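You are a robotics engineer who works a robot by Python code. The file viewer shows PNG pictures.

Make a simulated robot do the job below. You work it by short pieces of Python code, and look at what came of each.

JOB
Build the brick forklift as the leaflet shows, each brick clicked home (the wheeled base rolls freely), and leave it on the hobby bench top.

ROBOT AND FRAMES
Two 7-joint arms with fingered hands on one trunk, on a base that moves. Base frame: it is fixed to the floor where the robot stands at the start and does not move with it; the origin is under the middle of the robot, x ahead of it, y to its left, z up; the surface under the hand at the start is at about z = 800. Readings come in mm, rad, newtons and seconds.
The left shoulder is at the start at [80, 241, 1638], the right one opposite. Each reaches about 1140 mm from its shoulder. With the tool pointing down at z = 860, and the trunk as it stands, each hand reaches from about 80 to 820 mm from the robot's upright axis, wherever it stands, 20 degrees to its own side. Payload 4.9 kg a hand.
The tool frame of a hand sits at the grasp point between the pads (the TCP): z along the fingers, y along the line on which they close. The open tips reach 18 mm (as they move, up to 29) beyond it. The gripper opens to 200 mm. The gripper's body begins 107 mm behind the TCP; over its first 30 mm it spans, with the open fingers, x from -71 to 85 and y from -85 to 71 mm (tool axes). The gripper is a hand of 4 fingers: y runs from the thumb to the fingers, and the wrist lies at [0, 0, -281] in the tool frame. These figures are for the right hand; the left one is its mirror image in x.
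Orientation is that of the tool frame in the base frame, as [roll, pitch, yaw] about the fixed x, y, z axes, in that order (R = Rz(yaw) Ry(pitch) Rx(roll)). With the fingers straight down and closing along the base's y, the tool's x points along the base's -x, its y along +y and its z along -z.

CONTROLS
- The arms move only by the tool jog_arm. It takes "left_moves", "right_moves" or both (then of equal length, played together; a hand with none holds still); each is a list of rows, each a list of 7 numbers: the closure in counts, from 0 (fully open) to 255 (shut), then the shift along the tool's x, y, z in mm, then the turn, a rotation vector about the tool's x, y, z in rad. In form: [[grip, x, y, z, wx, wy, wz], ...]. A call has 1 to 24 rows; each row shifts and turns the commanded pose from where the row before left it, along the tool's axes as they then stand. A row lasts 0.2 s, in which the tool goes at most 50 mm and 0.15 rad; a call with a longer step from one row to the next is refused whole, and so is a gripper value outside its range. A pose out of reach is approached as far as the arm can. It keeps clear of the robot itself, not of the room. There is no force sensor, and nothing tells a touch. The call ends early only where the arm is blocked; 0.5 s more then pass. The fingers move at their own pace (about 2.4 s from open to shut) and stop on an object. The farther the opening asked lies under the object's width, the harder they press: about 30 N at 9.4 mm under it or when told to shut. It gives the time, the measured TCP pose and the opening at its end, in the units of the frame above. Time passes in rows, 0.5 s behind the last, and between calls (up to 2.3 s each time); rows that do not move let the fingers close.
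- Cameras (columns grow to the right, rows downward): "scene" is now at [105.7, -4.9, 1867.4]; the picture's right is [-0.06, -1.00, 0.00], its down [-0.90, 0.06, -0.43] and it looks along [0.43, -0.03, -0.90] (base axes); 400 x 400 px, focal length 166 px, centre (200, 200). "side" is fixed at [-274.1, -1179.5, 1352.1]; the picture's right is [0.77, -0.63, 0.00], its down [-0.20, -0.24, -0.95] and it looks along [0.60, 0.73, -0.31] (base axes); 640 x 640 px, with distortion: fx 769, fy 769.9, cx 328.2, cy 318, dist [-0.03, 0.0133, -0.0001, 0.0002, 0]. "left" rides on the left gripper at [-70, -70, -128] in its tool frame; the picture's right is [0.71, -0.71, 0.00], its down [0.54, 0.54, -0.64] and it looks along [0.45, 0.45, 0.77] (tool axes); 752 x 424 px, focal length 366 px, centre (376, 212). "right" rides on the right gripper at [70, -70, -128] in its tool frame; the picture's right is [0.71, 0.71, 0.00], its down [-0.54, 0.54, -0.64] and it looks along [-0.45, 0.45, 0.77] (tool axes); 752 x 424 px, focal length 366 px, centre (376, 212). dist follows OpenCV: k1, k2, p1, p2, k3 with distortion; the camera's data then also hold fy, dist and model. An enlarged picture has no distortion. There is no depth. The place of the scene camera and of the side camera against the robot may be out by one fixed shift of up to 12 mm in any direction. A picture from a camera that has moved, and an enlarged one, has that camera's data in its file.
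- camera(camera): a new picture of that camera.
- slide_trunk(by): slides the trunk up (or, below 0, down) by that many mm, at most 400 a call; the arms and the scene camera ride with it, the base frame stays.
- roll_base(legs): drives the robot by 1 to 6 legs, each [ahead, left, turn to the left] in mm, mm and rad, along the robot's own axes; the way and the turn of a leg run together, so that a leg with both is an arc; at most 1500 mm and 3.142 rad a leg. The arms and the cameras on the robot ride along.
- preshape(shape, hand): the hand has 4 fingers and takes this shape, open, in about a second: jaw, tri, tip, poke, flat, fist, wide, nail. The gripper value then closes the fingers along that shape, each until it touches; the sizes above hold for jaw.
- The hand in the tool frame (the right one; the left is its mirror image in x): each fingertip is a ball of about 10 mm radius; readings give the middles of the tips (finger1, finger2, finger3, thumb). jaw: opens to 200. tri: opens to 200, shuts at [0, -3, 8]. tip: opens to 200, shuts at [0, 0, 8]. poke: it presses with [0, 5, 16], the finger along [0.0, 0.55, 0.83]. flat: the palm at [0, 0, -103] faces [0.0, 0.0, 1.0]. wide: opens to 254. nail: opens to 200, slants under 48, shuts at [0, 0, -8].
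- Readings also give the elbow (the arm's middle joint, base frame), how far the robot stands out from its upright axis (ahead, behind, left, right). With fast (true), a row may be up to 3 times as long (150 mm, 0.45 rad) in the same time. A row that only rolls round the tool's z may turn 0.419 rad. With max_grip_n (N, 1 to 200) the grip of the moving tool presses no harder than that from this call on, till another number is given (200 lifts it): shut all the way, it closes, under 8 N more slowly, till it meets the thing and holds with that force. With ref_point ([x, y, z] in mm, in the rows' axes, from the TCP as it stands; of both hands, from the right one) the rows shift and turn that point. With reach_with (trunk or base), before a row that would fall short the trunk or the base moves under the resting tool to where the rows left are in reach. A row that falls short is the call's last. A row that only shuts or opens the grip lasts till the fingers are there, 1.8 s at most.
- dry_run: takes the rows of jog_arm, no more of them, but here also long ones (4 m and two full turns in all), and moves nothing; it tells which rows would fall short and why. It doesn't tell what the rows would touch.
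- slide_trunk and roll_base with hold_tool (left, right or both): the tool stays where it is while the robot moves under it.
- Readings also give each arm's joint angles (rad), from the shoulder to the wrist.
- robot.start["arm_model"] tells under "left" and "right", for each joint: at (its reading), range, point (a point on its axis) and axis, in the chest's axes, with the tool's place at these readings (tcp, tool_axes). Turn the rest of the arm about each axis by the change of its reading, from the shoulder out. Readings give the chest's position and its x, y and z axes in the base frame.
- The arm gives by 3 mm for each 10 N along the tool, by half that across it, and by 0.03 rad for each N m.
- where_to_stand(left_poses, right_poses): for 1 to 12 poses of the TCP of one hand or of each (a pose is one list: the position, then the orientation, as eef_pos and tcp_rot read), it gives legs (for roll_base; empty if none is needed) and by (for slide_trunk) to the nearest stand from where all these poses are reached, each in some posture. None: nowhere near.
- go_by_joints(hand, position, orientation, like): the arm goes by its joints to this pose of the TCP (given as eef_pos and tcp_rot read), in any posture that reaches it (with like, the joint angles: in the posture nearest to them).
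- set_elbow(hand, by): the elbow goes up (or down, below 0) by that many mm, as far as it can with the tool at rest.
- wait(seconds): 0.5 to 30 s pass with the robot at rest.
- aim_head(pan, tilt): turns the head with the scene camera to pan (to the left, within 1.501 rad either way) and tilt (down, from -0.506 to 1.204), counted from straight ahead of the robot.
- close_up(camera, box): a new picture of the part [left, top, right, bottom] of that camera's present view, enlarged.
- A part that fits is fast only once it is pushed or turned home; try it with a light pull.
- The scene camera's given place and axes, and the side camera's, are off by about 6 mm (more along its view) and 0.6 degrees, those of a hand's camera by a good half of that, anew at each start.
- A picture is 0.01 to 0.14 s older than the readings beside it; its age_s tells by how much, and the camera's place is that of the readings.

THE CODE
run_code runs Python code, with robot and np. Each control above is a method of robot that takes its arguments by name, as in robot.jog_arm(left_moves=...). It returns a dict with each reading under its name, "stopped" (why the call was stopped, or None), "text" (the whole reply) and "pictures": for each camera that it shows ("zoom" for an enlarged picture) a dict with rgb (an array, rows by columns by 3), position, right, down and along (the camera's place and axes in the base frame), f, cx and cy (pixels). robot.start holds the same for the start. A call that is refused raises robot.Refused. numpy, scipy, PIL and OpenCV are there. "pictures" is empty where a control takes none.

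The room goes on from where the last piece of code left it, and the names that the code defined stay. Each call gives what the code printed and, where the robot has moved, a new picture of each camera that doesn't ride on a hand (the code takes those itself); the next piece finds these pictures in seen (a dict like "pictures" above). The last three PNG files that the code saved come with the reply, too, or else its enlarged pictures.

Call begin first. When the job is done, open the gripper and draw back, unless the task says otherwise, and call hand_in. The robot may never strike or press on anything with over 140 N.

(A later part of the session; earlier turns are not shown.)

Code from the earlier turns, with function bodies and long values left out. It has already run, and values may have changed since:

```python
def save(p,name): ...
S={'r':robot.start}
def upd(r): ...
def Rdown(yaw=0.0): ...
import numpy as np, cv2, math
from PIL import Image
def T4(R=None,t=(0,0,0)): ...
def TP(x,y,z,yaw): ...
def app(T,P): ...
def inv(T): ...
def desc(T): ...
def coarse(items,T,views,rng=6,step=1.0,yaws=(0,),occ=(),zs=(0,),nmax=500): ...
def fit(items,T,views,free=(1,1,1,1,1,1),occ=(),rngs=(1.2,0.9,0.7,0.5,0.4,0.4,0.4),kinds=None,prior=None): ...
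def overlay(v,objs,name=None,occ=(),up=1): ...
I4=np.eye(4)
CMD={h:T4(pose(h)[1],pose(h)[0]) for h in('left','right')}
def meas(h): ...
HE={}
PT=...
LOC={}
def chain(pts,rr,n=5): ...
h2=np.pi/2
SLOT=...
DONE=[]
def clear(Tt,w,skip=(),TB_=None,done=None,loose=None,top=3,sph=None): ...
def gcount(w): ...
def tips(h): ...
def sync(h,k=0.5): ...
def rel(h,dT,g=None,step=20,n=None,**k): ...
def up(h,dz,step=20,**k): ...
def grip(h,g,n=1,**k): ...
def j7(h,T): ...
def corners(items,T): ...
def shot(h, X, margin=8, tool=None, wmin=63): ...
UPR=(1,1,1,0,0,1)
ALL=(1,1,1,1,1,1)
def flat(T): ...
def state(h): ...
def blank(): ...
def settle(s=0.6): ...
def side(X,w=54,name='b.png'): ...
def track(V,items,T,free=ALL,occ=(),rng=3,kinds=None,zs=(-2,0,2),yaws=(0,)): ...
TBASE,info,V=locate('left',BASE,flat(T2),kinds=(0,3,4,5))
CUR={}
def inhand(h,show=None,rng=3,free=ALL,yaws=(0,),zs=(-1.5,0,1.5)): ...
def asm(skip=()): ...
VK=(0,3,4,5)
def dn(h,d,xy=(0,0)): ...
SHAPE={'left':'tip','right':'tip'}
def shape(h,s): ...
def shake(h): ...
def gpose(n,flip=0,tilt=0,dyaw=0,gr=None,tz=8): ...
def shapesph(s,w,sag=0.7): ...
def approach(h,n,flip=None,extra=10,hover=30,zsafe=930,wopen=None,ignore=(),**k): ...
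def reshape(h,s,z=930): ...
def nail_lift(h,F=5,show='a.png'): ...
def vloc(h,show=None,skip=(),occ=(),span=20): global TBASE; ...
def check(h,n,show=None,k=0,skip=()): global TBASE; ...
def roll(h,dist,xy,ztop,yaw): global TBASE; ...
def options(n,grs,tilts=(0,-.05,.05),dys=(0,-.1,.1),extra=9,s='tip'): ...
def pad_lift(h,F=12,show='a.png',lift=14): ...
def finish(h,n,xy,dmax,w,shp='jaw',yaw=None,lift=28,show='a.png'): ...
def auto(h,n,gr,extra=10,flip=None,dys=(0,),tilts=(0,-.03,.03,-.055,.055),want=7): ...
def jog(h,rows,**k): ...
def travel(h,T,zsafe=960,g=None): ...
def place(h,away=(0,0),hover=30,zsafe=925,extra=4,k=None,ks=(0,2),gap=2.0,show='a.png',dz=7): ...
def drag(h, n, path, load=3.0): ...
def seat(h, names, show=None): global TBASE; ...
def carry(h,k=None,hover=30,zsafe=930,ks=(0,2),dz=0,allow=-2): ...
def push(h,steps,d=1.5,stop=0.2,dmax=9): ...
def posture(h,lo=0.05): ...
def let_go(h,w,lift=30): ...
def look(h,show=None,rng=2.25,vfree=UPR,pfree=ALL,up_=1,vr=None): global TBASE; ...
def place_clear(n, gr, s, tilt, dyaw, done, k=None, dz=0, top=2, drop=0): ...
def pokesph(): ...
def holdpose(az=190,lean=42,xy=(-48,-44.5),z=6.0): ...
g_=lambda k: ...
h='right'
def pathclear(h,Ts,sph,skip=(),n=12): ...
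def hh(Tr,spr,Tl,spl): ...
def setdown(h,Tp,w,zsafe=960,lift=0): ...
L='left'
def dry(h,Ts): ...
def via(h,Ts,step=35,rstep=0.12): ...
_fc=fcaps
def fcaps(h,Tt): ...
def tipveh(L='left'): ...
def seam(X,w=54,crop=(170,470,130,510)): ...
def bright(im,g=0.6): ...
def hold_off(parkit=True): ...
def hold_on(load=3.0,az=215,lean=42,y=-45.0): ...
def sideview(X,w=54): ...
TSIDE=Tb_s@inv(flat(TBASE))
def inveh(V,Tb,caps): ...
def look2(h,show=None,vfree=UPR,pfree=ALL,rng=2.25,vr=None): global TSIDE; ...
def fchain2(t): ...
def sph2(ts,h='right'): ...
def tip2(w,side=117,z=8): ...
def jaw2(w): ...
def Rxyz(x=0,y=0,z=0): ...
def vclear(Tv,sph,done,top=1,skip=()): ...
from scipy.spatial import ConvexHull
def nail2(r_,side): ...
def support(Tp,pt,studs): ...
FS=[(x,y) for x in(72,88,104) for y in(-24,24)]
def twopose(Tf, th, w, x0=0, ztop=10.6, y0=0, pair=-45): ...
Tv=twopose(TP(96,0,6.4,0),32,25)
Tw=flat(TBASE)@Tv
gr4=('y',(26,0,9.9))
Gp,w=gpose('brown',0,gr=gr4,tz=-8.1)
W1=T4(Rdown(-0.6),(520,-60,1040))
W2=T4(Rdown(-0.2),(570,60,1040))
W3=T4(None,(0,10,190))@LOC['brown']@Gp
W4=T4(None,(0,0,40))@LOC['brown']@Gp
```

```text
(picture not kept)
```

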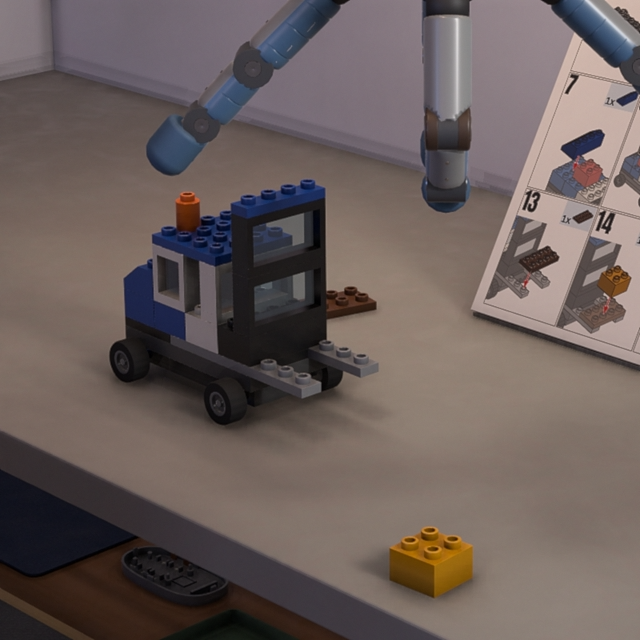

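```python
blank()
reshape(h,'jaw',1000); grip(h,gcount(60),2)
Ls=[T4(Rdown(np.pi/4+k*h2),(0,0,PT['brown'].h+4.2+19.5)) for k in range(4)]; Te=TP(590,135,800,np.radians(-8))
Lx=min(Ls,key=lambda Q:abs(j7(h,LOC['brown']@Q))+abs(j7(h,Te@Q)))
W2=LOC['brown']@Lx; W2[2,3]=1020; W1=W2.copy(); W1[:3,3]=(540,-80,1030)
print(pathclear(h,[W1,W2,LOC['brown']@Lx],jaw2(60),skip=('brown',),n=25))
via(h,[W1,W2]); posture(h)
drag(h,'brown',[(615,60,-8),(590,135,-8)])
```

```text
('wheel', 32.6)
 joints [0.41, 0.888, -1.475, 1.607, 0.885, -1.669, 0.48] -> [0.412, 0.915, -1.504, 1.611, 0.913, -1.648, 0.501]
[('V.roof', 47.4), ('V.wa', 47.5), ('V.slope', 48.1)]
[628.22  18.27 799.79   0.     0.    -7.96] {'n': 531, 'inl': 0.98, 'rms': 0.33}
load 2.8
  brown lies [592.15 124.3  799.72   0.     0.     4.47] {'n': 568, 'inl': 0.97, 'rms': 0.33}
at 1730 s; pictures: scene, side, a.png
```

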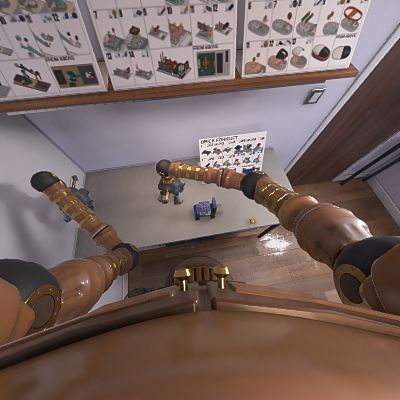

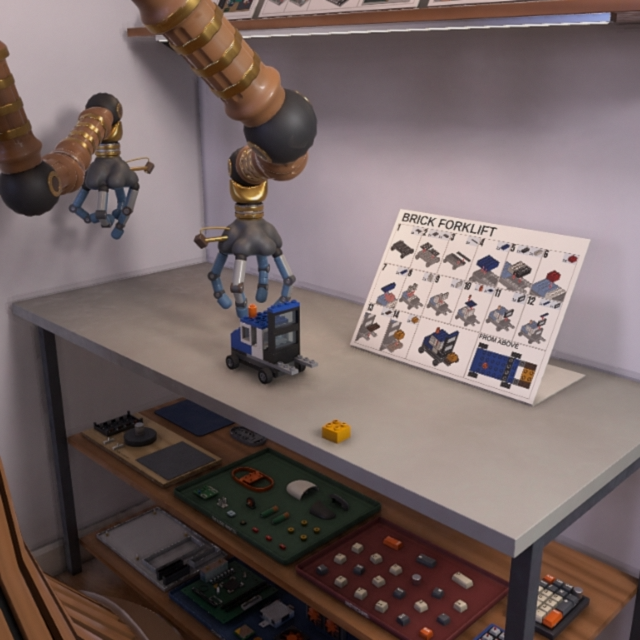

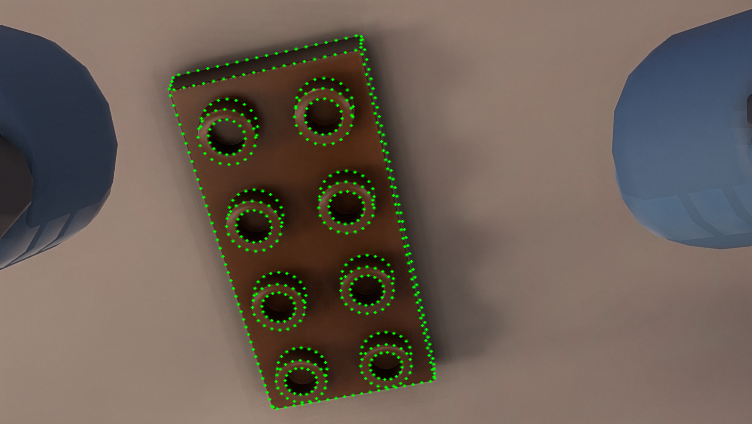

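```python
blank()
via(h,[T4(Rdown(0.08),(590,160,960))]); reshape(h,'nail',950); grip(h,gcount(41),2)
V=approach(h,'brown',flip=0,gr=gr4,zsafe=900,ignore=('table',),extra=9)
overlay(V,[([(PT['brown'],I4)],V.tool@CUR[h]['H'])],'a.png'); state(h)
```

```text
brown flip 0 j7 1.05 clear [('wheel', 85.7), ('V.bl2', 90.7), ('V.slope', 90.7)]
 seen [591.9  125.66 799.66   0.     0.     4.29] {'n': 558, 'inl': 0.94, 'rms': 0.34}
 err [-0.   -0.01  0.21  0.01 -0.06  0.14] {'n': 552, 'inl': 0.95, 'rms': 0.35}
right cmd [616.41 126.25 802.43] meas-cmd [-1.24  0.56 -0.17 -0.07  0.01 -0.33] open 40.0 [[145.6, 0.3, -13.7], [-0.2, 29.9, -8.1], [-145.1, -0.2, -12.8], [0.1, -30.0, -8.0]]
at 1742 s; pictures: scene, side, a.png
```

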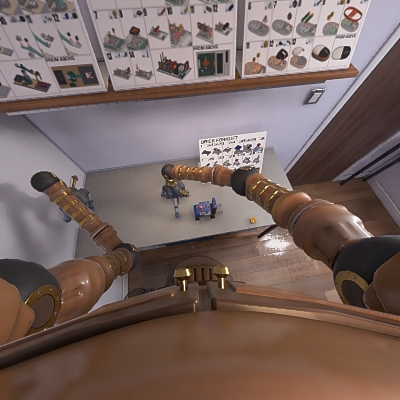

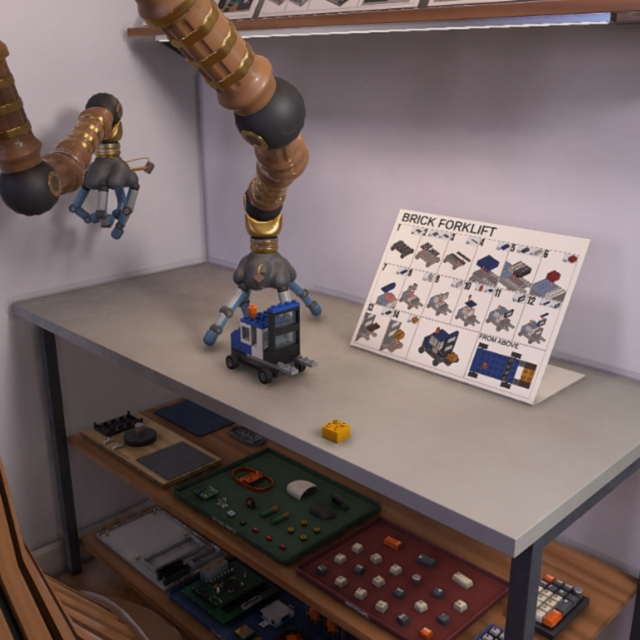

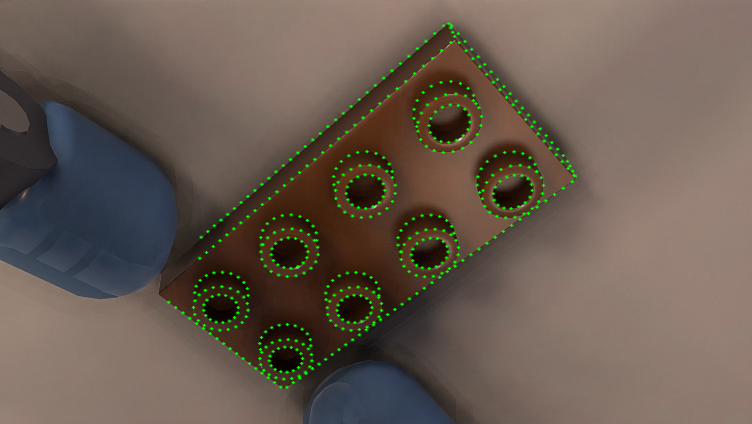

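```python
blank()
up(h,-1.5,step=1); settle(); state(h)
T=nail_lift(h); up(h,8,step=3); shake(h); inhand(h,'a.png'); state(h)
```

```text
right cmd [616.41 126.25 800.93] meas-cmd [-1.52  0.34 -1.27 -0.07  0.01 -0.33] open 41.2 [[145.6, 0.3, -13.7], [-0.2, 29.9, -8.1], [-145.1, -0.2, -12.8], [0.1, -30.0, -8.0]]
 in hand [ 0.33  0.05  0.92 -0.11 -0.41  0.42] world [591.93 124.49 799.8    0.11  -0.33   4.09] {'n': 498, 'inl': 0.95, 'rms': 0.41}
 in hand [ 0.42 -0.46  1.62 -0.14 -0.72  0.23] world [591.9  124.72 805.12   0.19  -0.48   4.24] {'n': 496, 'inl': 0.95, 'rms': 0.33}
right cmd [616.41 126.25 814.93] meas-cmd [-0.8   0.09  0.33 -0.07  0.01 -0.33] open 26.4 [[121.8, 0.1, 3.1], [0.0, 21.6, -8.2], [-122.8, -0.2, 1.9], [-0.1, -21.8, -9.0]]
 in hand [ 0.5  -0.18  1.8   1.42 -0.64 -0.05] world [590.64 125.08 810.48  -1.43  -0.53   4.6 ] {'n': 493, 'inl': 0.94, 'rms': 0.33}
 in hand [ 0.54 -0.59  2.    0.   -0.64 -0.19] world [591.86 124.04 818.57   0.02  -0.49   4.72] {'n': 502, 'inl': 0.94, 'rms': 0.33}
right cmd [616.41 126.25 822.93] meas-cmd [-1.37 -0.35  0.33 -0.07  0.01 -0.33] open 25.9 [[121.8, 0.1, 3.1], [0.0, 21.6, -8.2], [-122.8, -0.2, 1.9], [-0.2, -23.1, -8.6]]
at 1754 s; pictures: scene, side, a.png
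```

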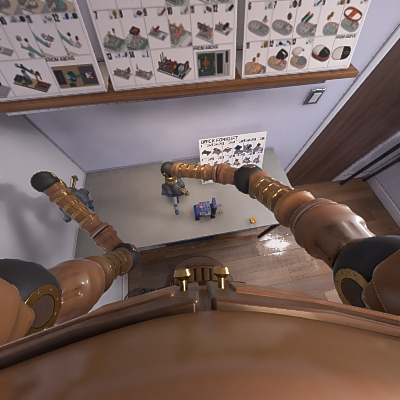

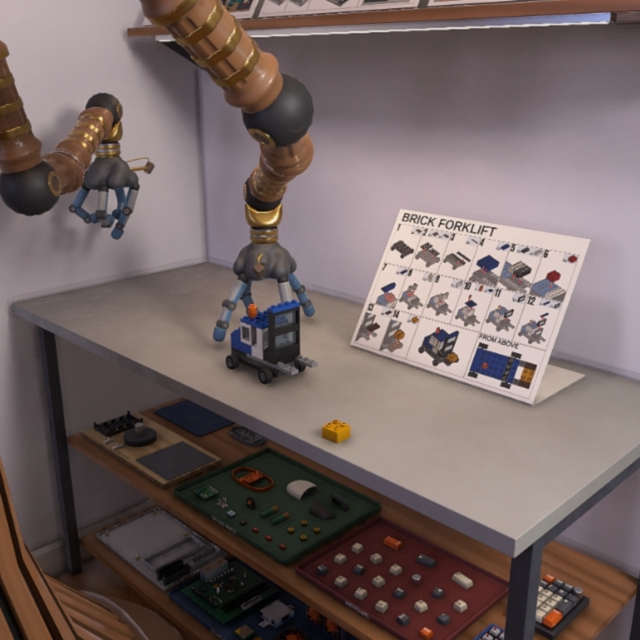

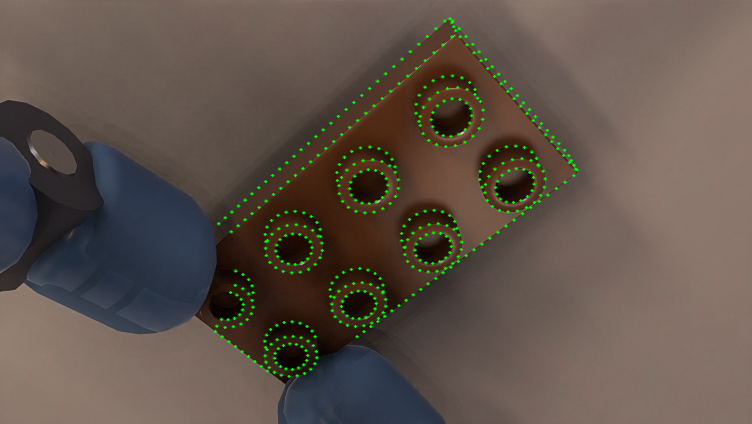

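```python
blank()
c=CUR[h]; c['k']=0; c['slot']=TP(100,7,6.4,np.radians(68)); Tt=flat(TBASE)@T4(None,(0,0,4.2))@c['slot']@inv(c['H'])
spn=sph2(tips(h)); print('lay clear',clear(Tt,0,('brown',),sph=spn,top=5),desc(Tt),j7(h,Tt))
fw=flat(TBASE)[:3,0]
W0=T4(None,(-20,0,185))@CMD[h]; W1=T4(None,fw*70+[0,0,160])@Tt; W2=T4(None,fw*70+[0,0,25])@Tt; W3=T4(None,fw*25+[0,0,12])@Tt
print(pathclear(h,[W0,W1,W2,W3],spn,skip=('brown',),n=25))
via(h,[W0,W1,W2],step=25); posture(h); inhand(h)
hold_on(3.0)
E=look(h,show='a.png',rng=3.75,vr=6)
side([500,-140,870],w=90)
```

```text
lay clear [('V.k1', 5.0), ('V.black', 5.1), ('V.g2', 5.1), ('V.k2', 6.2), ('V.p14', 6.5)] [ 533.79 -157.79  847.54  180.     -0.64  162.94] 1.0917717234325004
('table', 7.0)
 joints [1.054, 0.937, -2.037, 1.737, 0.85, -1.314, -0.34] -> [1.274, 0.532, -1.799, 1.738, 0.525, -1.606, -0.696]
 in hand [ 3.78  0.04  4.34  1.57 -2.75 -2.31] world [ 512.94 -220.31  864.91   -1.51   -2.06  -14.68] {'n': 512, 'inl': 0.5, 'rms': 0.71}
hold path ('V.slope', 31.3)
 thumb [-48.9 -43.8  10.6] 0.86
 thumb [-47.9 -44.7   5.8] 0.85
 thumb (array([-48.2, -44.6,   3.4]), 0.85) defl 3.0
 off [67.81 -1.68 24.16  7.23 -1.35 -0.14] | veh [492.12 -53.6  832.77 -84.71] 0.93 0.81 312
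at 1777 s; pictures: scene, side, a.png, b.png
```

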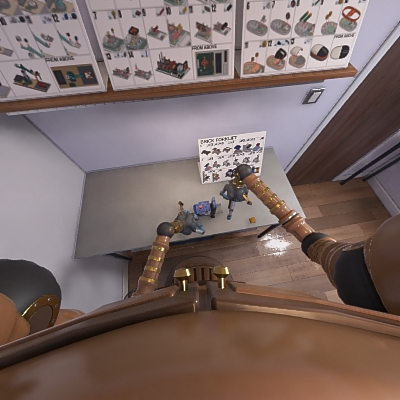

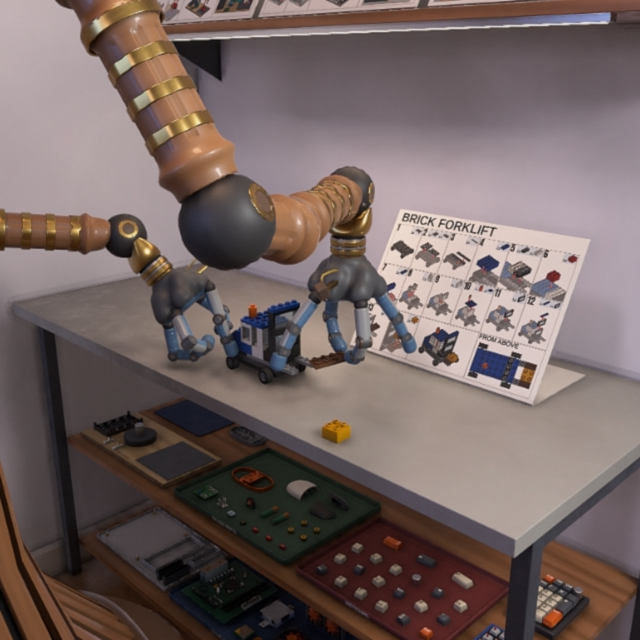

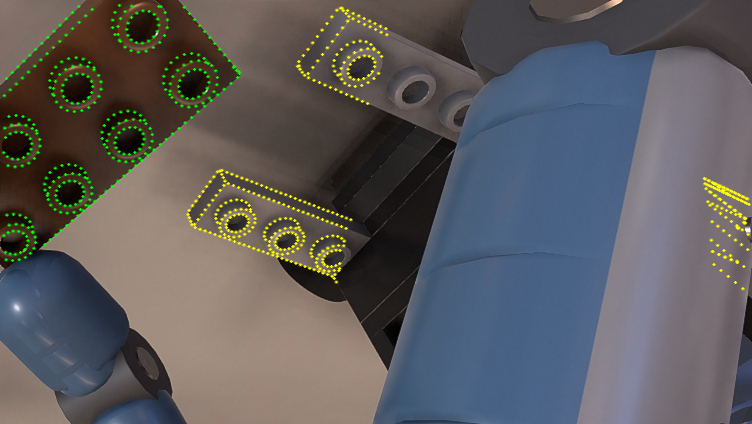

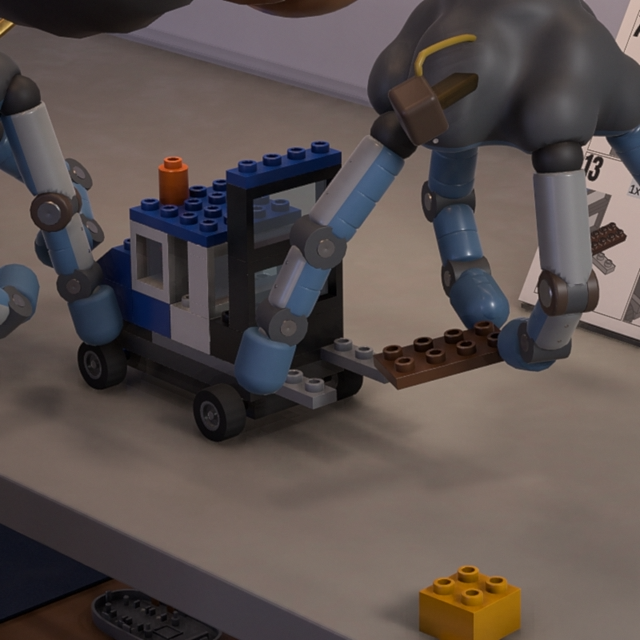

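```python
blank()
TtV=inv(flat(TBASE))@Tt
def toolto(h,Tv,step=12):
    c=CUR[h]; rel(h,inv(c['tool'])@flat(TBASE)@Tv,step=step); settle()
def hclear(h,skip=(),top=4): return clear(CUR[h]['tool'],0,skip,sph=sph2(tips(h),h),top=top)
toolto(h,T4(None,(14,0,16))@TtV,step=14)
E=look(h,show='a.png',rng=3.75,vr=4.5); print(hclear(h,('brown',)),'low corner',app(inv(TBASE)@c['T'],[[sx*32,sy*16,0] for sx in(-1,1) for sy in(-1,1)]).round(1).tolist())
side([500,-140,870],w=70)
```

```text
off [10.75 -3.72 16.87  7.06 -1.86  0.08] | veh [492.02 -53.07 832.58 -84.91] 0.93 0.89 361
[('V.k1', 8.5), ('V.k2', 9.2), ('V.p14', 12.3), ('V.black', 16.5)] low corner [[113.8, -32.1, 19.0], [84.1, -20.3, 19.5], [137.4, 26.8, 27.1], [107.7, 38.7, 27.6]]
at 1779 s; pictures: scene, side, a.png, b.png
```

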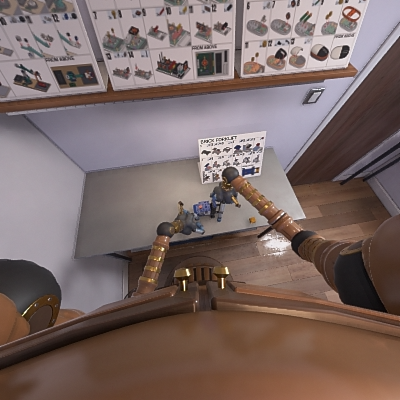

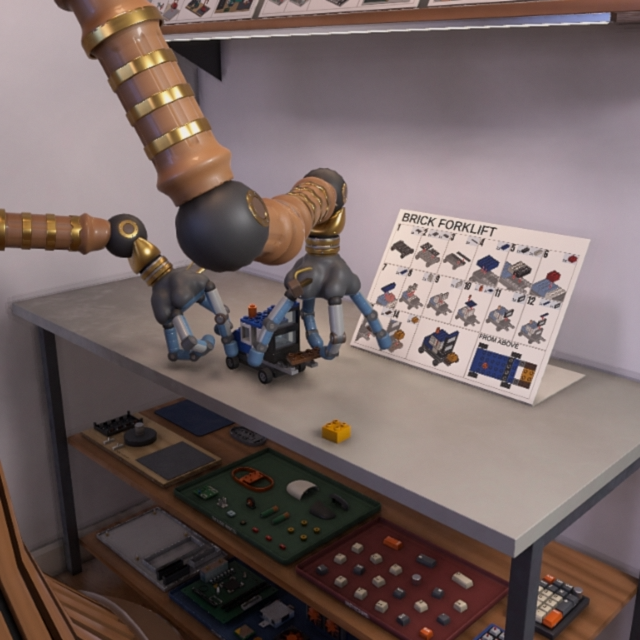

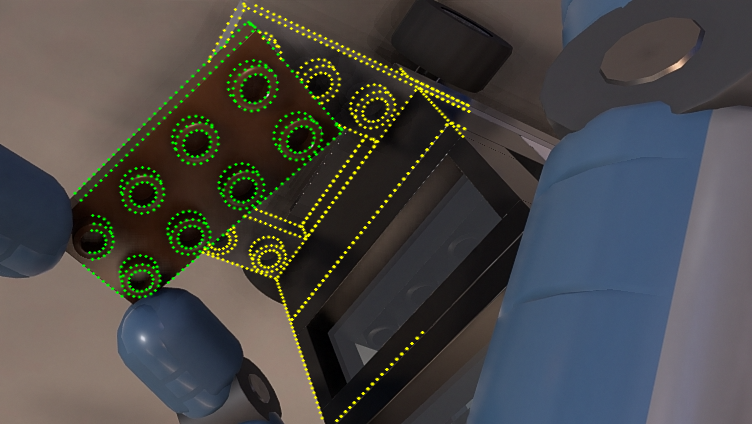

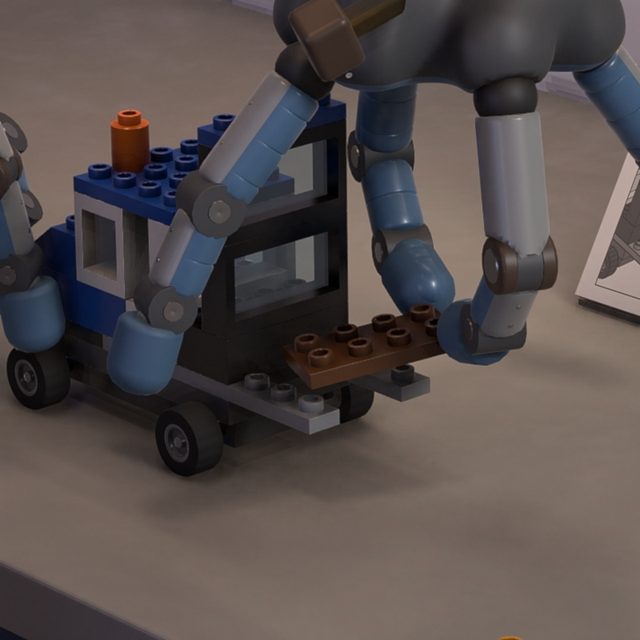

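```python
blank()
def corn(h): return app(inv(TBASE)@CUR[h]['T'],[[sx*32,sy*16,0] for sx in(-1,1) for sy in(-1,1)]).round(1).tolist()
print('tool in veh',desc(inv(flat(TBASE))@c['tool']),desc(TtV))
toolto(h,T4(None,(3,1,11))@TtV,step=5)
E=look(h,rng=3,vr=3.75); print(hclear(h,('brown',)),corn(h),desc(inv(flat(TBASE))@c['tool']))
toolto(h,T4(None,(0,0,8.5))@TtV,step=3)
E=look(h,show='a.png',rng=3,vr=3); print(hclear(h,('brown',)),corn(h),desc(inv(flat(TBASE))@c['tool']))
side([500,-140,870],w=54)
```

```text
tool in veh [ 121.45   30.97   32.06 -179.53   -0.64 -112.13] [ 107.59   31.88   14.77  180.     -0.64 -112.35]
 off [ 0.66 -2.34 10.01  6.   -3.63  0.15] | veh [491.99 -51.87 832.44 -84.93] 0.9 0.93 350
[('V.k1', 5.9), ('V.p14', 8.4), ('V.k2', 8.6), ('V.black', 9.8)] [[103.8, -30.8, 12.9], [74.1, -19.0, 12.2], [127.2, 28.3, 20.6], [97.5, 40.1, 19.9]] [ 111.65   32.28   25.07  179.86   -0.91 -112.08]
 off [-3.66 -2.    7.57  6.56 -2.03  0.4 ] | veh [492.02 -52.53 832.31 -84.94] 0.93 0.92 348
[('V.k1', 3.3), ('V.k2', 3.8), ('V.p14', 3.8), ('V.black', 5.3)] [[99.6, -30.4, 10.0], [69.8, -18.7, 10.3], [122.9, 28.7, 17.6], [93.1, 40.4, 17.9]] [ 107.46   32.8    22.4   179.79   -0.5  -112.6 ]
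at 1782 s; pictures: scene, side, a.png, b.png
```

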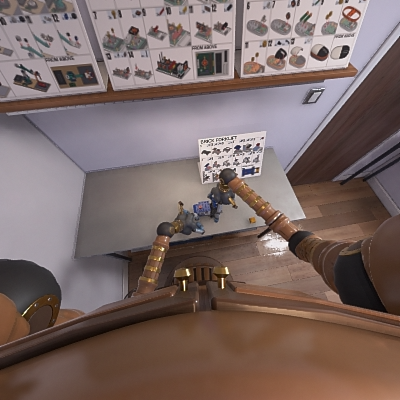

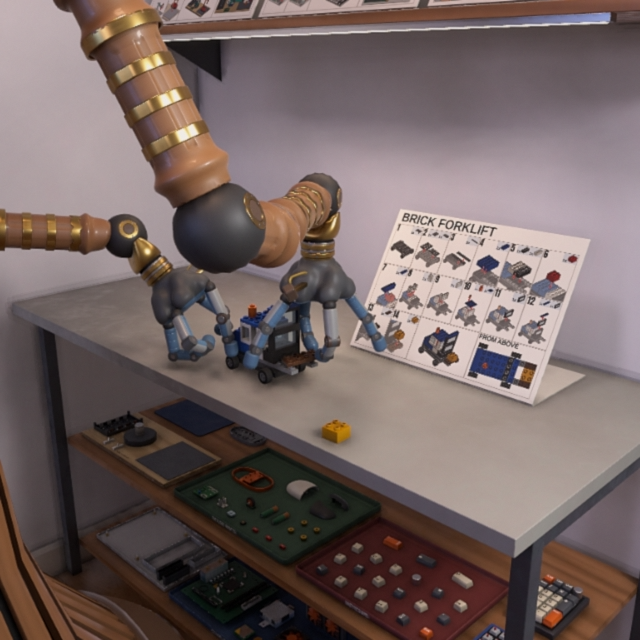

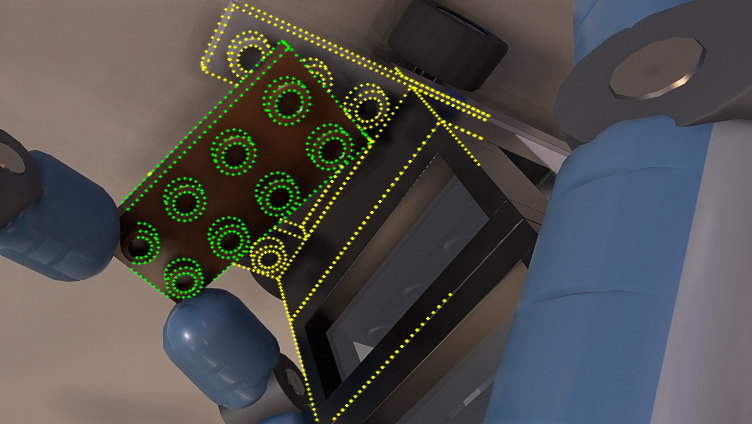

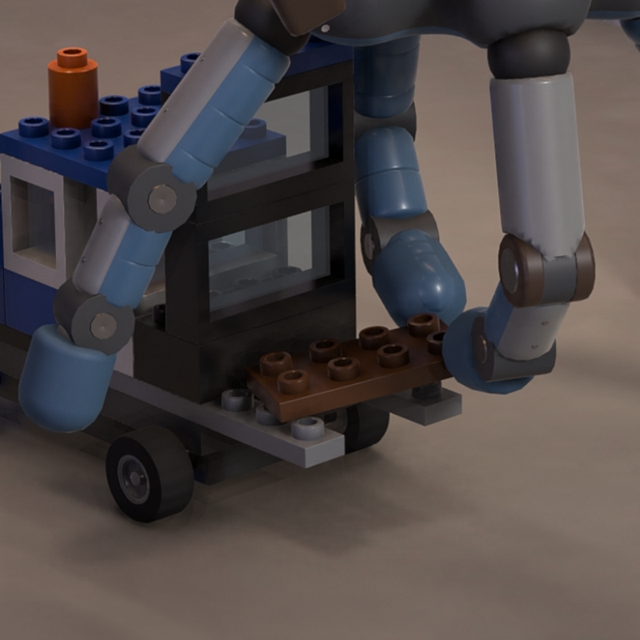

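```python
blank()
for k in range(6):
    far=np.mean([q[2] for q in corn(h)[2:]])
    if far<11.0: break
    dn(h,min(2.2,far-10.5),(0.5 if k<2 else 0,0)); E=look(h,rng=3,vr=3,show='a.png'); print('  ',hclear(h,('brown',),2),corn(h))
state(h)
side([500,-140,870],w=54)
```

```text
off [-3.65 -1.1   6.81  4.92 -1.38 -0.42] | veh [492.01 -52.27 832.46 -84.91] 0.92 0.92 355
   [('V.k2', 3.8), ('V.p14', 3.9)] [[99.0, -29.6, 10.2], [69.4, -17.5, 10.5], [123.3, 29.3, 15.9], [93.7, 41.5, 16.2]]
 off [-3.13 -1.43  5.3   2.78 -0.95 -0.66] | veh [492.86 -52.72 833.05 -84.87] 0.93 0.92 359
   [('V.k2', 4.6), ('V.p14', 5.0)] [[99.3, -30.1, 10.0], [69.8, -17.8, 10.1], [123.9, 28.9, 13.3], [94.4, 41.2, 13.4]]
 off [-3.52 -2.07  4.34  0.52 -0.3  -0.66] | veh [491.82 -52.14 831.92 -84.89] 0.92 0.92 353
   [('V.k2', 4.3), ('V.p14', 4.7)] [[98.9, -30.8, 10.4], [69.4, -18.4, 10.4], [123.6, 28.3, 11.1], [94.0, 40.6, 11.1]]
 off [-2.4  -2.62  4.3  -0.06 -0.1  -0.07] | veh [492.61 -51.85 832.25 -84.96] 0.93 0.87 356
   [('V.k2', 5.3), ('V.p14', 5.7)] [[100.4, -31.3, 10.7], [70.7, -19.3, 10.7], [124.4, 28.0, 10.7], [94.8, 40.0, 10.7]]
right cmd [ 535.11 -158.2   848.22] meas-cmd [ 0.93 -0.41  1.13  0.09  0.16 -0.04] open 25.3 [[121.8, 0.1, 3.1], [-0.8, 22.4, -7.4], [-122.8, -0.2, 1.9], [0.7, -21.7, -8.8]]
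at 1787 s; pictures: scene, side, a.png, b.png
```

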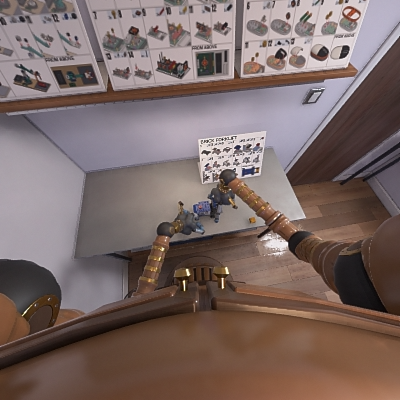

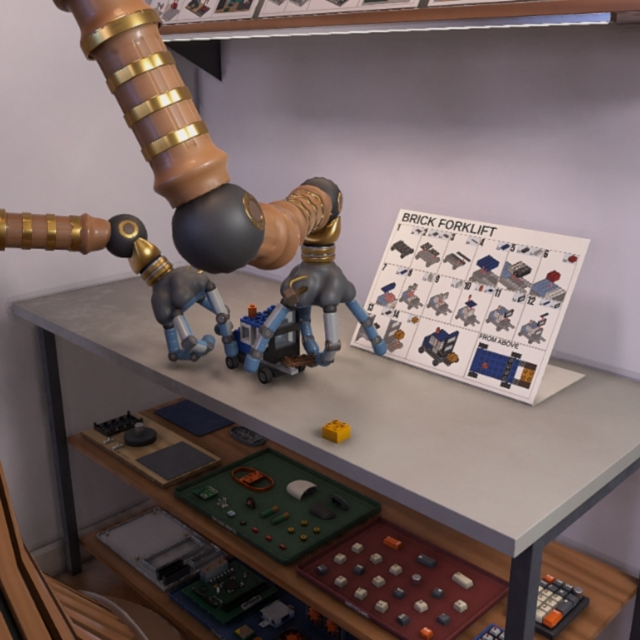

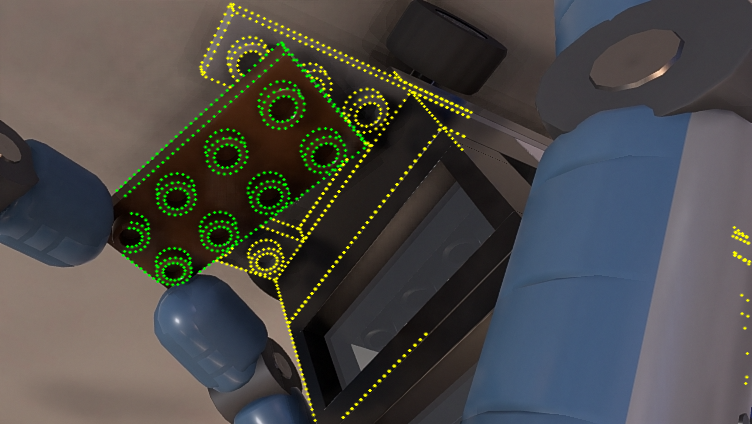

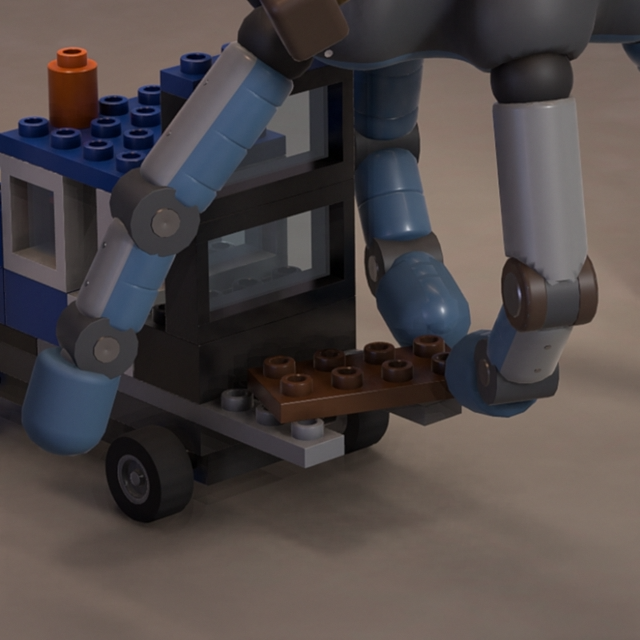

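```python
blank()
print(clear(c['tool'],0,('brown',),sph=nail2(29,145),top=3))
grip(h,gcount(37),2); settle()
E=look(h,rng=3,vr=3); print(corn(h),tips(h).tolist())
Tlay=inv(TBASE)@c['T']
up(h,8,step=2); via(h,[T4(None,fw*6+[0,0,12])@CMD[h]],step=4)
c['H']=inv(meas(h))@TBASE@Tlay
E=look(h,rng=3.75,vr=3,show='a.png'); print(corn(h)); Tlay=inv(TBASE)@c['T']
side([500,-140,870],w=54)
```

```text
[('V.p14', 5.5), ('V.k2', 5.5), ('V.k1', 6.2)]
 off [-2.66 -2.76  3.9  -0.16  0.28  0.17] | veh [492.15 -51.98 832.98 -84.97] 0.92 0.94 391
[[100.3, -31.4, 10.4], [70.6, -19.5, 10.5], [124.1, 28.0, 10.1], [94.4, 39.9, 10.2]] [[144.1, 1.0, -10.5], [-0.4, 27.8, -7.8], [-145.6, -0.5, -12.1], [-0.1, -27.8, -8.2]]
 off [-2.7  -2.77  3.86 -0.02  0.37  0.17] | veh [492.84 -52.36 832.33 -84.92] 0.92 0.9 431
[[100.3, -31.4, 10.3], [70.5, -19.5, 10.4], [124.0, 28.0, 10.1], [94.3, 39.9, 10.3]]
at 1792 s; pictures: scene, side, a.png, b.png
```

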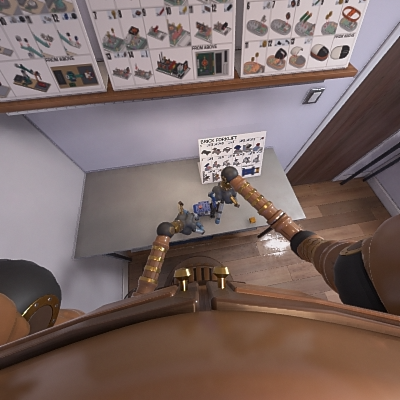

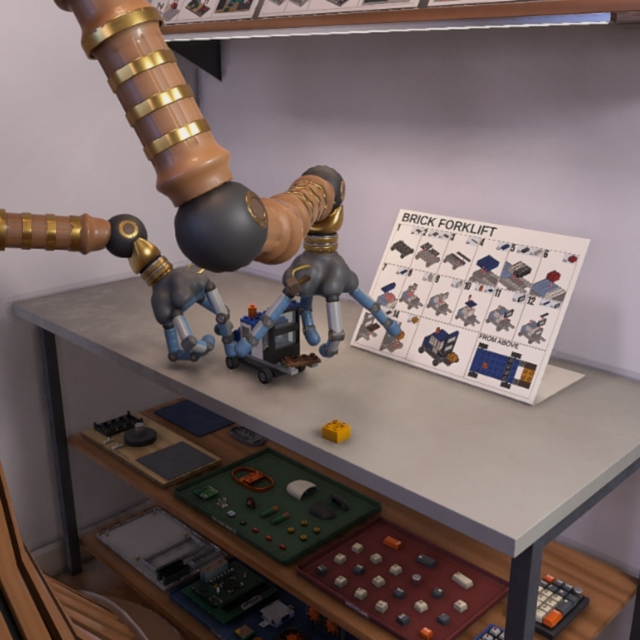

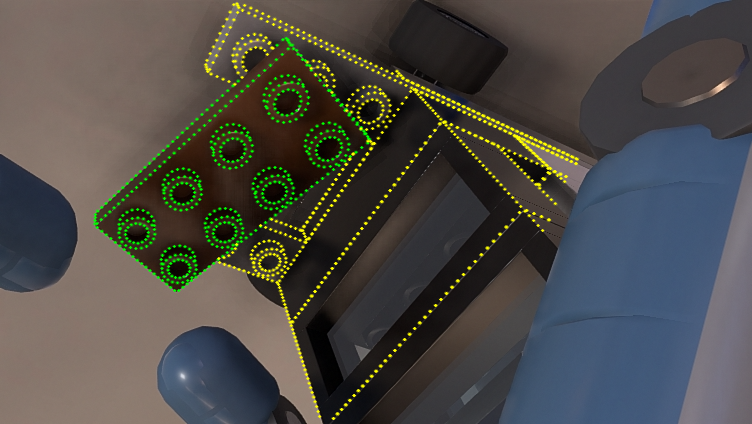

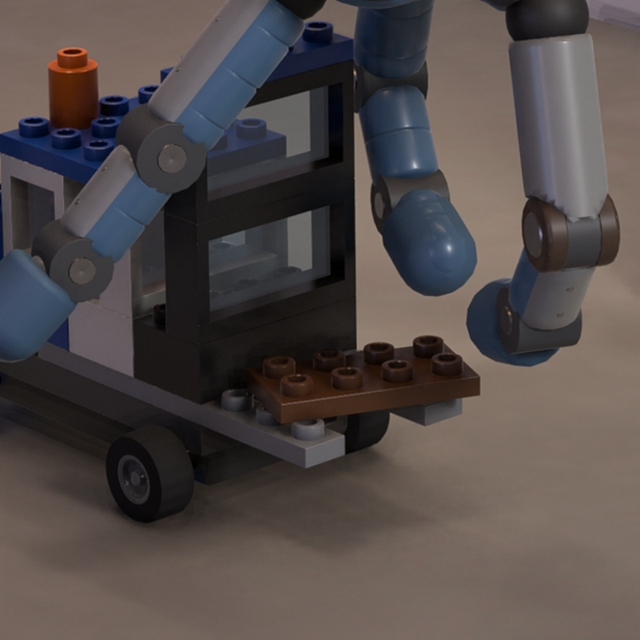

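```python
blank()
A=T4(None,fw*70+[0,0,15])@CMD[h]; B=T4(Rdown(-1.0),(500,-300,960))
print(pathclear(h,[A,B],nail2(29,145),skip=('brown',),n=25))
via(h,[A],step=15); via(h,[B]); LOC['brown']=TBASE@Tlay
shape(h,'poke'); grip(h,255,2,max_grip_n=30); settle(); print(tips(h).tolist())
def pokeat(xy,z,az,lean=40): return holdpose(az,lean,xy,z)
for az in (0,15,35):
    Tv=pokeat((97.3,4.2),21.2+10,az); Tw=flat(TBASE)@Tv
    print(az,clear(Tw,0,('brown',),sph=pokesph(),top=3),'cam',app(Tv,HE[h][:3,3]).round(),round(j7(h,Tw),2))
T1=T4(None,fw*40+[0,0,70])@flat(TBASE)@pokeat((97.3,4.2),31,10)
dry(h,[T1,flat(TBASE)@pokeat((97.3,4.2),25,10),flat(TBASE)@pokeat((96,0),15,35)]); print(pathclear(h,[T1],pokesph()))
```

```text
('V.k1', 8.4)
[[34.1, -0.5, -38.9], [-0.6, 34.3, -38.6], [-34.9, -0.6, -39.2], [0.8, -0.2, 7.1]]
0 [('V.g2', 16.3), ('V.g1', 21.9), ('V.k1', 23.5)] cam [133.  77. 184.] -1.68
15 [('V.g2', 16.3), ('V.g1', 21.9), ('V.k1', 23.5)] cam [113.  84. 184.] -1.42
35 [('V.g2', 16.3), ('V.g1', 21.9), ('V.k1', 23.1)] cam [ 85.  84. 184.] -1.07
every row is in reach
right fingertips at the last pose, as now bent (base frame): [[547.0, -149.0, 883.0], [538.0, -191.0, 862.0], [494.0, -193.0, 883.0], [501.0, -148.0, 847.0]]
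('V.k2', 63.5)
at 1801 s; pictures: scene, side, a.png
```

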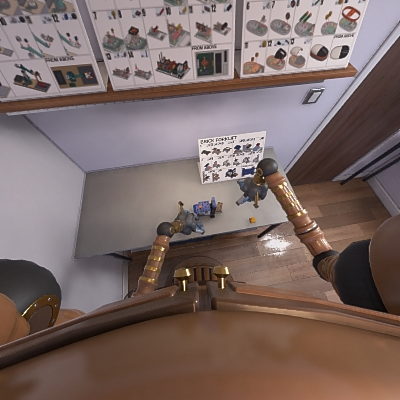

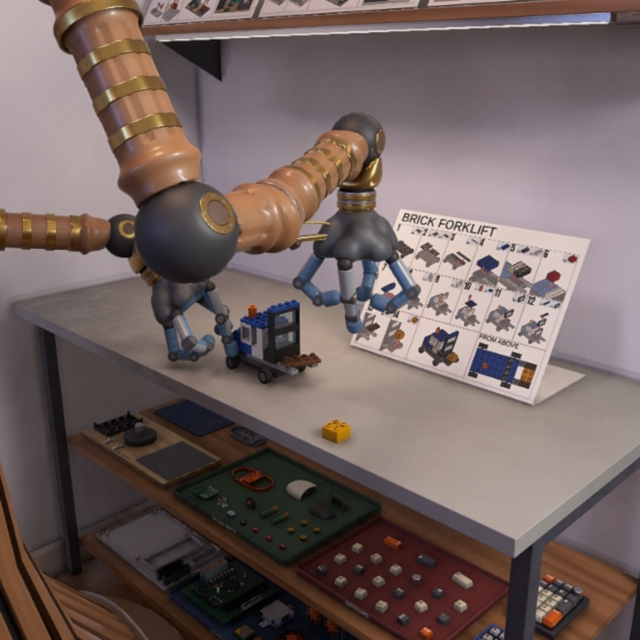

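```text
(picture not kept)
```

```python
blank()
upd(robot.set_elbow(hand=h,by=90)); settle(); sync(h)
via(h,[T1]); print(S['r']['right_joint angles'],S['r']['right_elbow'])
via(h,[flat(TBASE)@pokeat((97.3,4.2),31+22,10)],step=15)
c=CUR[h]; c['slot']=SLOT['brown']; c['H']=inv(meas(h))@TBASE@Tlay
r=robot.camera(camera='right'); save(r['pictures']['right'],'c.png')
E=look(h,rng=3.75,vr=4.5,show='a.png'); Tlay=inv(TBASE)@c['T']
side([500,-140,870],w=70)
```

```text
[1.438, 0.393, -1.538, 1.66, 1.093, -1.726, 1.531] [143.4, -404.6, 1155.9]
 off [  1.41   3.96   3.03  -0.07   1.5  -22.1 ] | veh [492.64 -52.65 832.47 -84.89] 0.74 0.9 873
at 1810 s; pictures: scene, side, c.png, a.png, b.png
```

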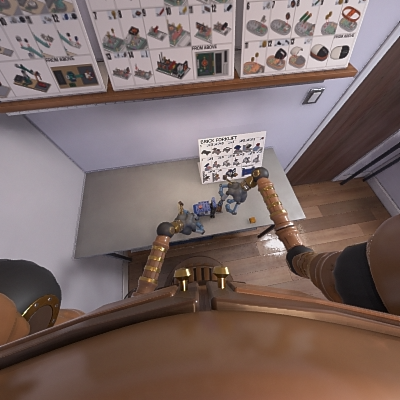

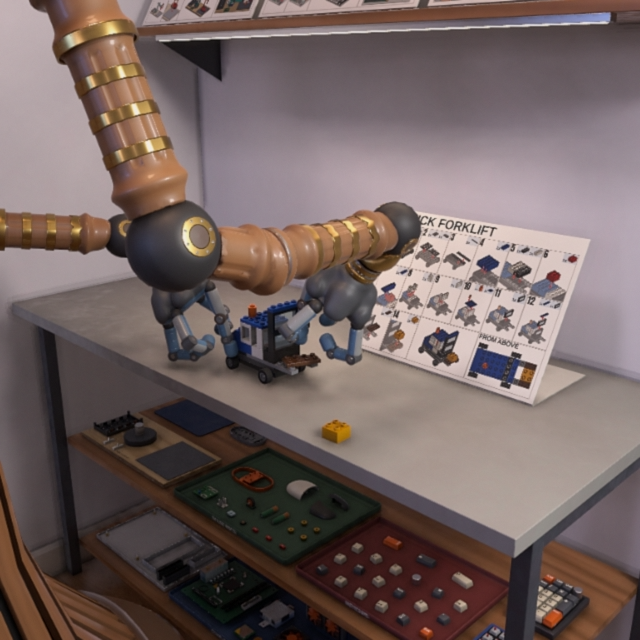

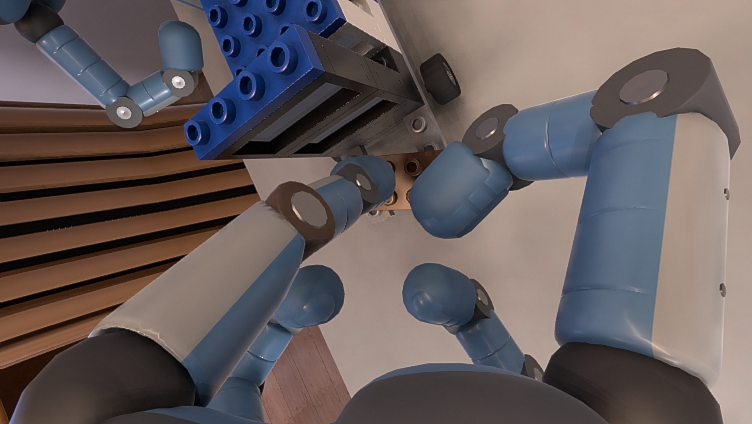

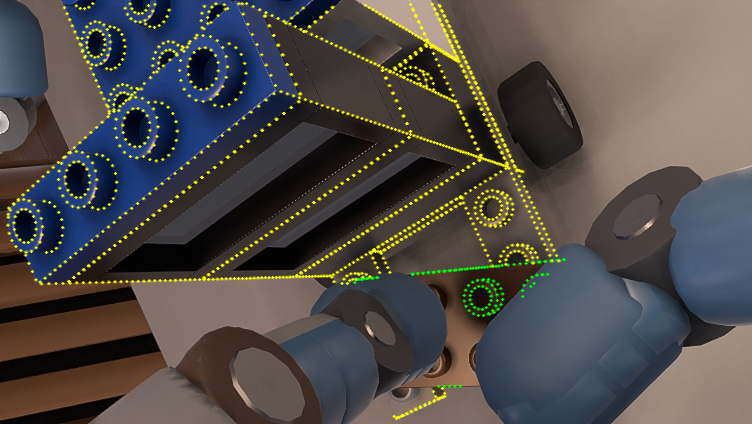

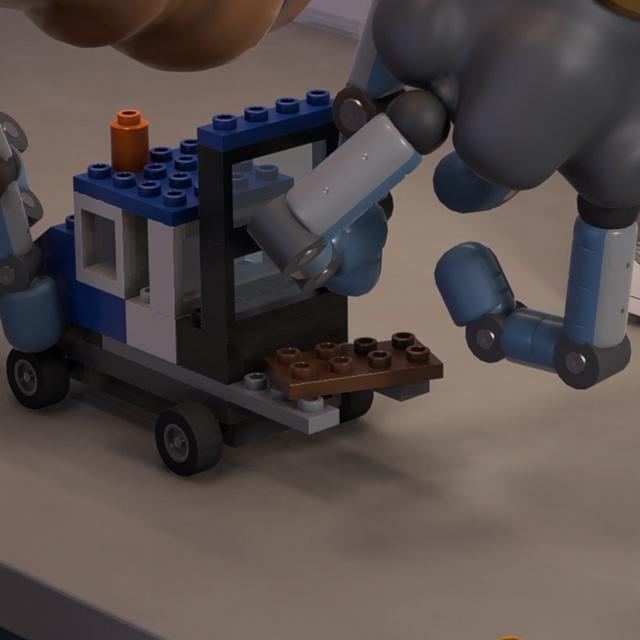

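```python
blank()
def pokesph2():
    P=[];R=[]
    a,b=chain([(0,0,8),(0,-15,-10),(0,-41,-45),(0,-62,-106)],[12.5,12.5,12.5,12]);P+=a;R+=b
    for u in[(1,0),(-1,0),(0,1)]:
        a,b=chain([(34*u[0],34*u[1],-39),(55*u[0],55*u[1],-35),(91*u[0],91*u[1],-55),(62*u[0],62*u[1],-106)],[12.5,12,12.5,12]);P+=a;R+=b
    return np.array(P,float),np.array(R,float)
def fcaps(h,Tt):
    if SHAPE[h]=='poke':
        P,R=pokesph2(); return [(c_,r_+0.6) for c_,r_ in zip(app(Tt,P),R)]
    return _fc(h,Tt)
PS={}
def look3(n,T0,show=None,free=(1,1,1,0,0,1),rng=2.25,yaws=(-3,0,3),h='right',quiet=False,vfree=UPR):
    # pose of a loose part on the vehicle, in the vehicle frame, from the hand camera and the side camera
    global TBASE
    it=[(PT[n],I4)]; ctr=app(TBASE,T0[:3,3]); X=corners(asm(),TBASE); X=ctr+np.clip(X-ctr,[-70,-70,-45],[70,90,110])
    V2=shot(h,np.vstack([X,corners(it,TBASE@T0)]),margin=0); tool=V2.tool
    Tb,i0=track(V2,asm(),flat(TBASE),vfree,occ=[(PT[n],TBASE@T0)],rng=3.75,zs=(-1.5,0,1.5),kinds=VK); assert i0['inl']>0.7,i0
    TBASE=Tb
    Vh=shot(h,corners(it,Tb@T0),margin=6,tool=tool); caps=[(app(inv(Tb),p),r_) for p,r_ in Vh.caps]
    caps2=caps+([(app(inv(Tb),p),r_) for p,r_ in fcaps(L,meas(L))] if np.linalg.norm(CMD[L][:3,3]-Tb[:3,3])<200 else [])
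    Vs=sideview(app(Tb,[55,0,42]),w=54); Ts0=TSIDE@flat(Tb); Vs.caps=[(app(Ts0,p),r_+1.5) for p,r_ in caps2]; occ=[(PT[n],Ts0@T0)]
    Ts,i1=fit(asm(),coarse(asm(),Ts0,[Vs],rng=2.25,step=0.75,zs=(-1.5,0,1.5),occ=occ),[Vs],ALL,occ,kinds=(0,1,3,4))
    Ws=inveh(Vs,Ts,[(p,r_+1) for p,r_ in caps2]); Wh=inveh(Vh,Tb,caps)
    T=coarse(it,T0,[Wh,Ws],rng=rng,step=0.75,yaws=np.radians(yaws),occ=asm())
    T,i2=fit(it,T,[Wh]+[Ws]*3,free,occ=asm(),rngs=(1.2,1.2,1,1,.8,.7,.6,.5,.5))
    tv=inv(Tb)@tool; tip=app(tv,[0.5,0,8]); PS.update(T=T,tool=tool,tv=tv,tip=tip,Ts=Ts)
    E=T4(T[:3,:3]@SLOT[n][:3,:3].T,T[:3,3]-SLOT[n][:3,3]); PS['E']=desc(E)
    if not quiet: print(' off',desc(E),'tip',tip.round(1),'on part',app(inv(T),tip).round(1),'|',i0['inl'],i1['inl'],i2['inl'],'veh',desc(Tb)[[0,1,5]],desc(Ts)[3:5])
    if show:
        Ws.rgb=bright(Ws.rgb); im=overlay(Ws,[(it,T),(asm(),I4)],None,up=2); u,v=(Ws.pr(T[:3,3])*2).astype(int); u=int(np.clip(u,300,980)); v=int(np.clip(v,212,1068))
        Wh.rgb=bright(Wh.rgb,0.8); Image.fromarray(np.hstack([overlay(Wh,[(it,T),(asm(),I4)]),im[v-212:v+212,u-300:u+300]])).save(show)
    return T
Tlay=TP(97.3,4.2,10.5,np.radians(68.2))
Tlay=look3('brown',Tlay)
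AZ=-10
def tipto(p,az=None,step=5,lean=40):
    Tv=pokeat(p[:2],p[2],AZ if az is None else az,lean)@T4(None,(-0.5,0,0)); rel('right',inv(PS['tv'])@Tv,step=step); settle()
tipto([*Tlay[:2,3],35],step=6)
Tlay=look3('brown',Tlay,'a.png')
```

```text
off [  1.59   4.13   3.98   0.     0.   -22.25] tip [96.9  6.  53. ] on part [ 1.4  1.4 42.7] | 0.93 0.92 0.87 veh [492.66 -52.71 -84.91] [-0.13 -0.1 ]
 off [  1.57   4.04   3.97   0.     0.   -22.11] tip [97.1  3.5 36.4] on part [-0.7  0.3 26. ] | 0.87 0.9 0.89 veh [491.83 -51.77 -84.81] [-0.1  -0.11]
at 1811 s; pictures: scene, side, a.png
```

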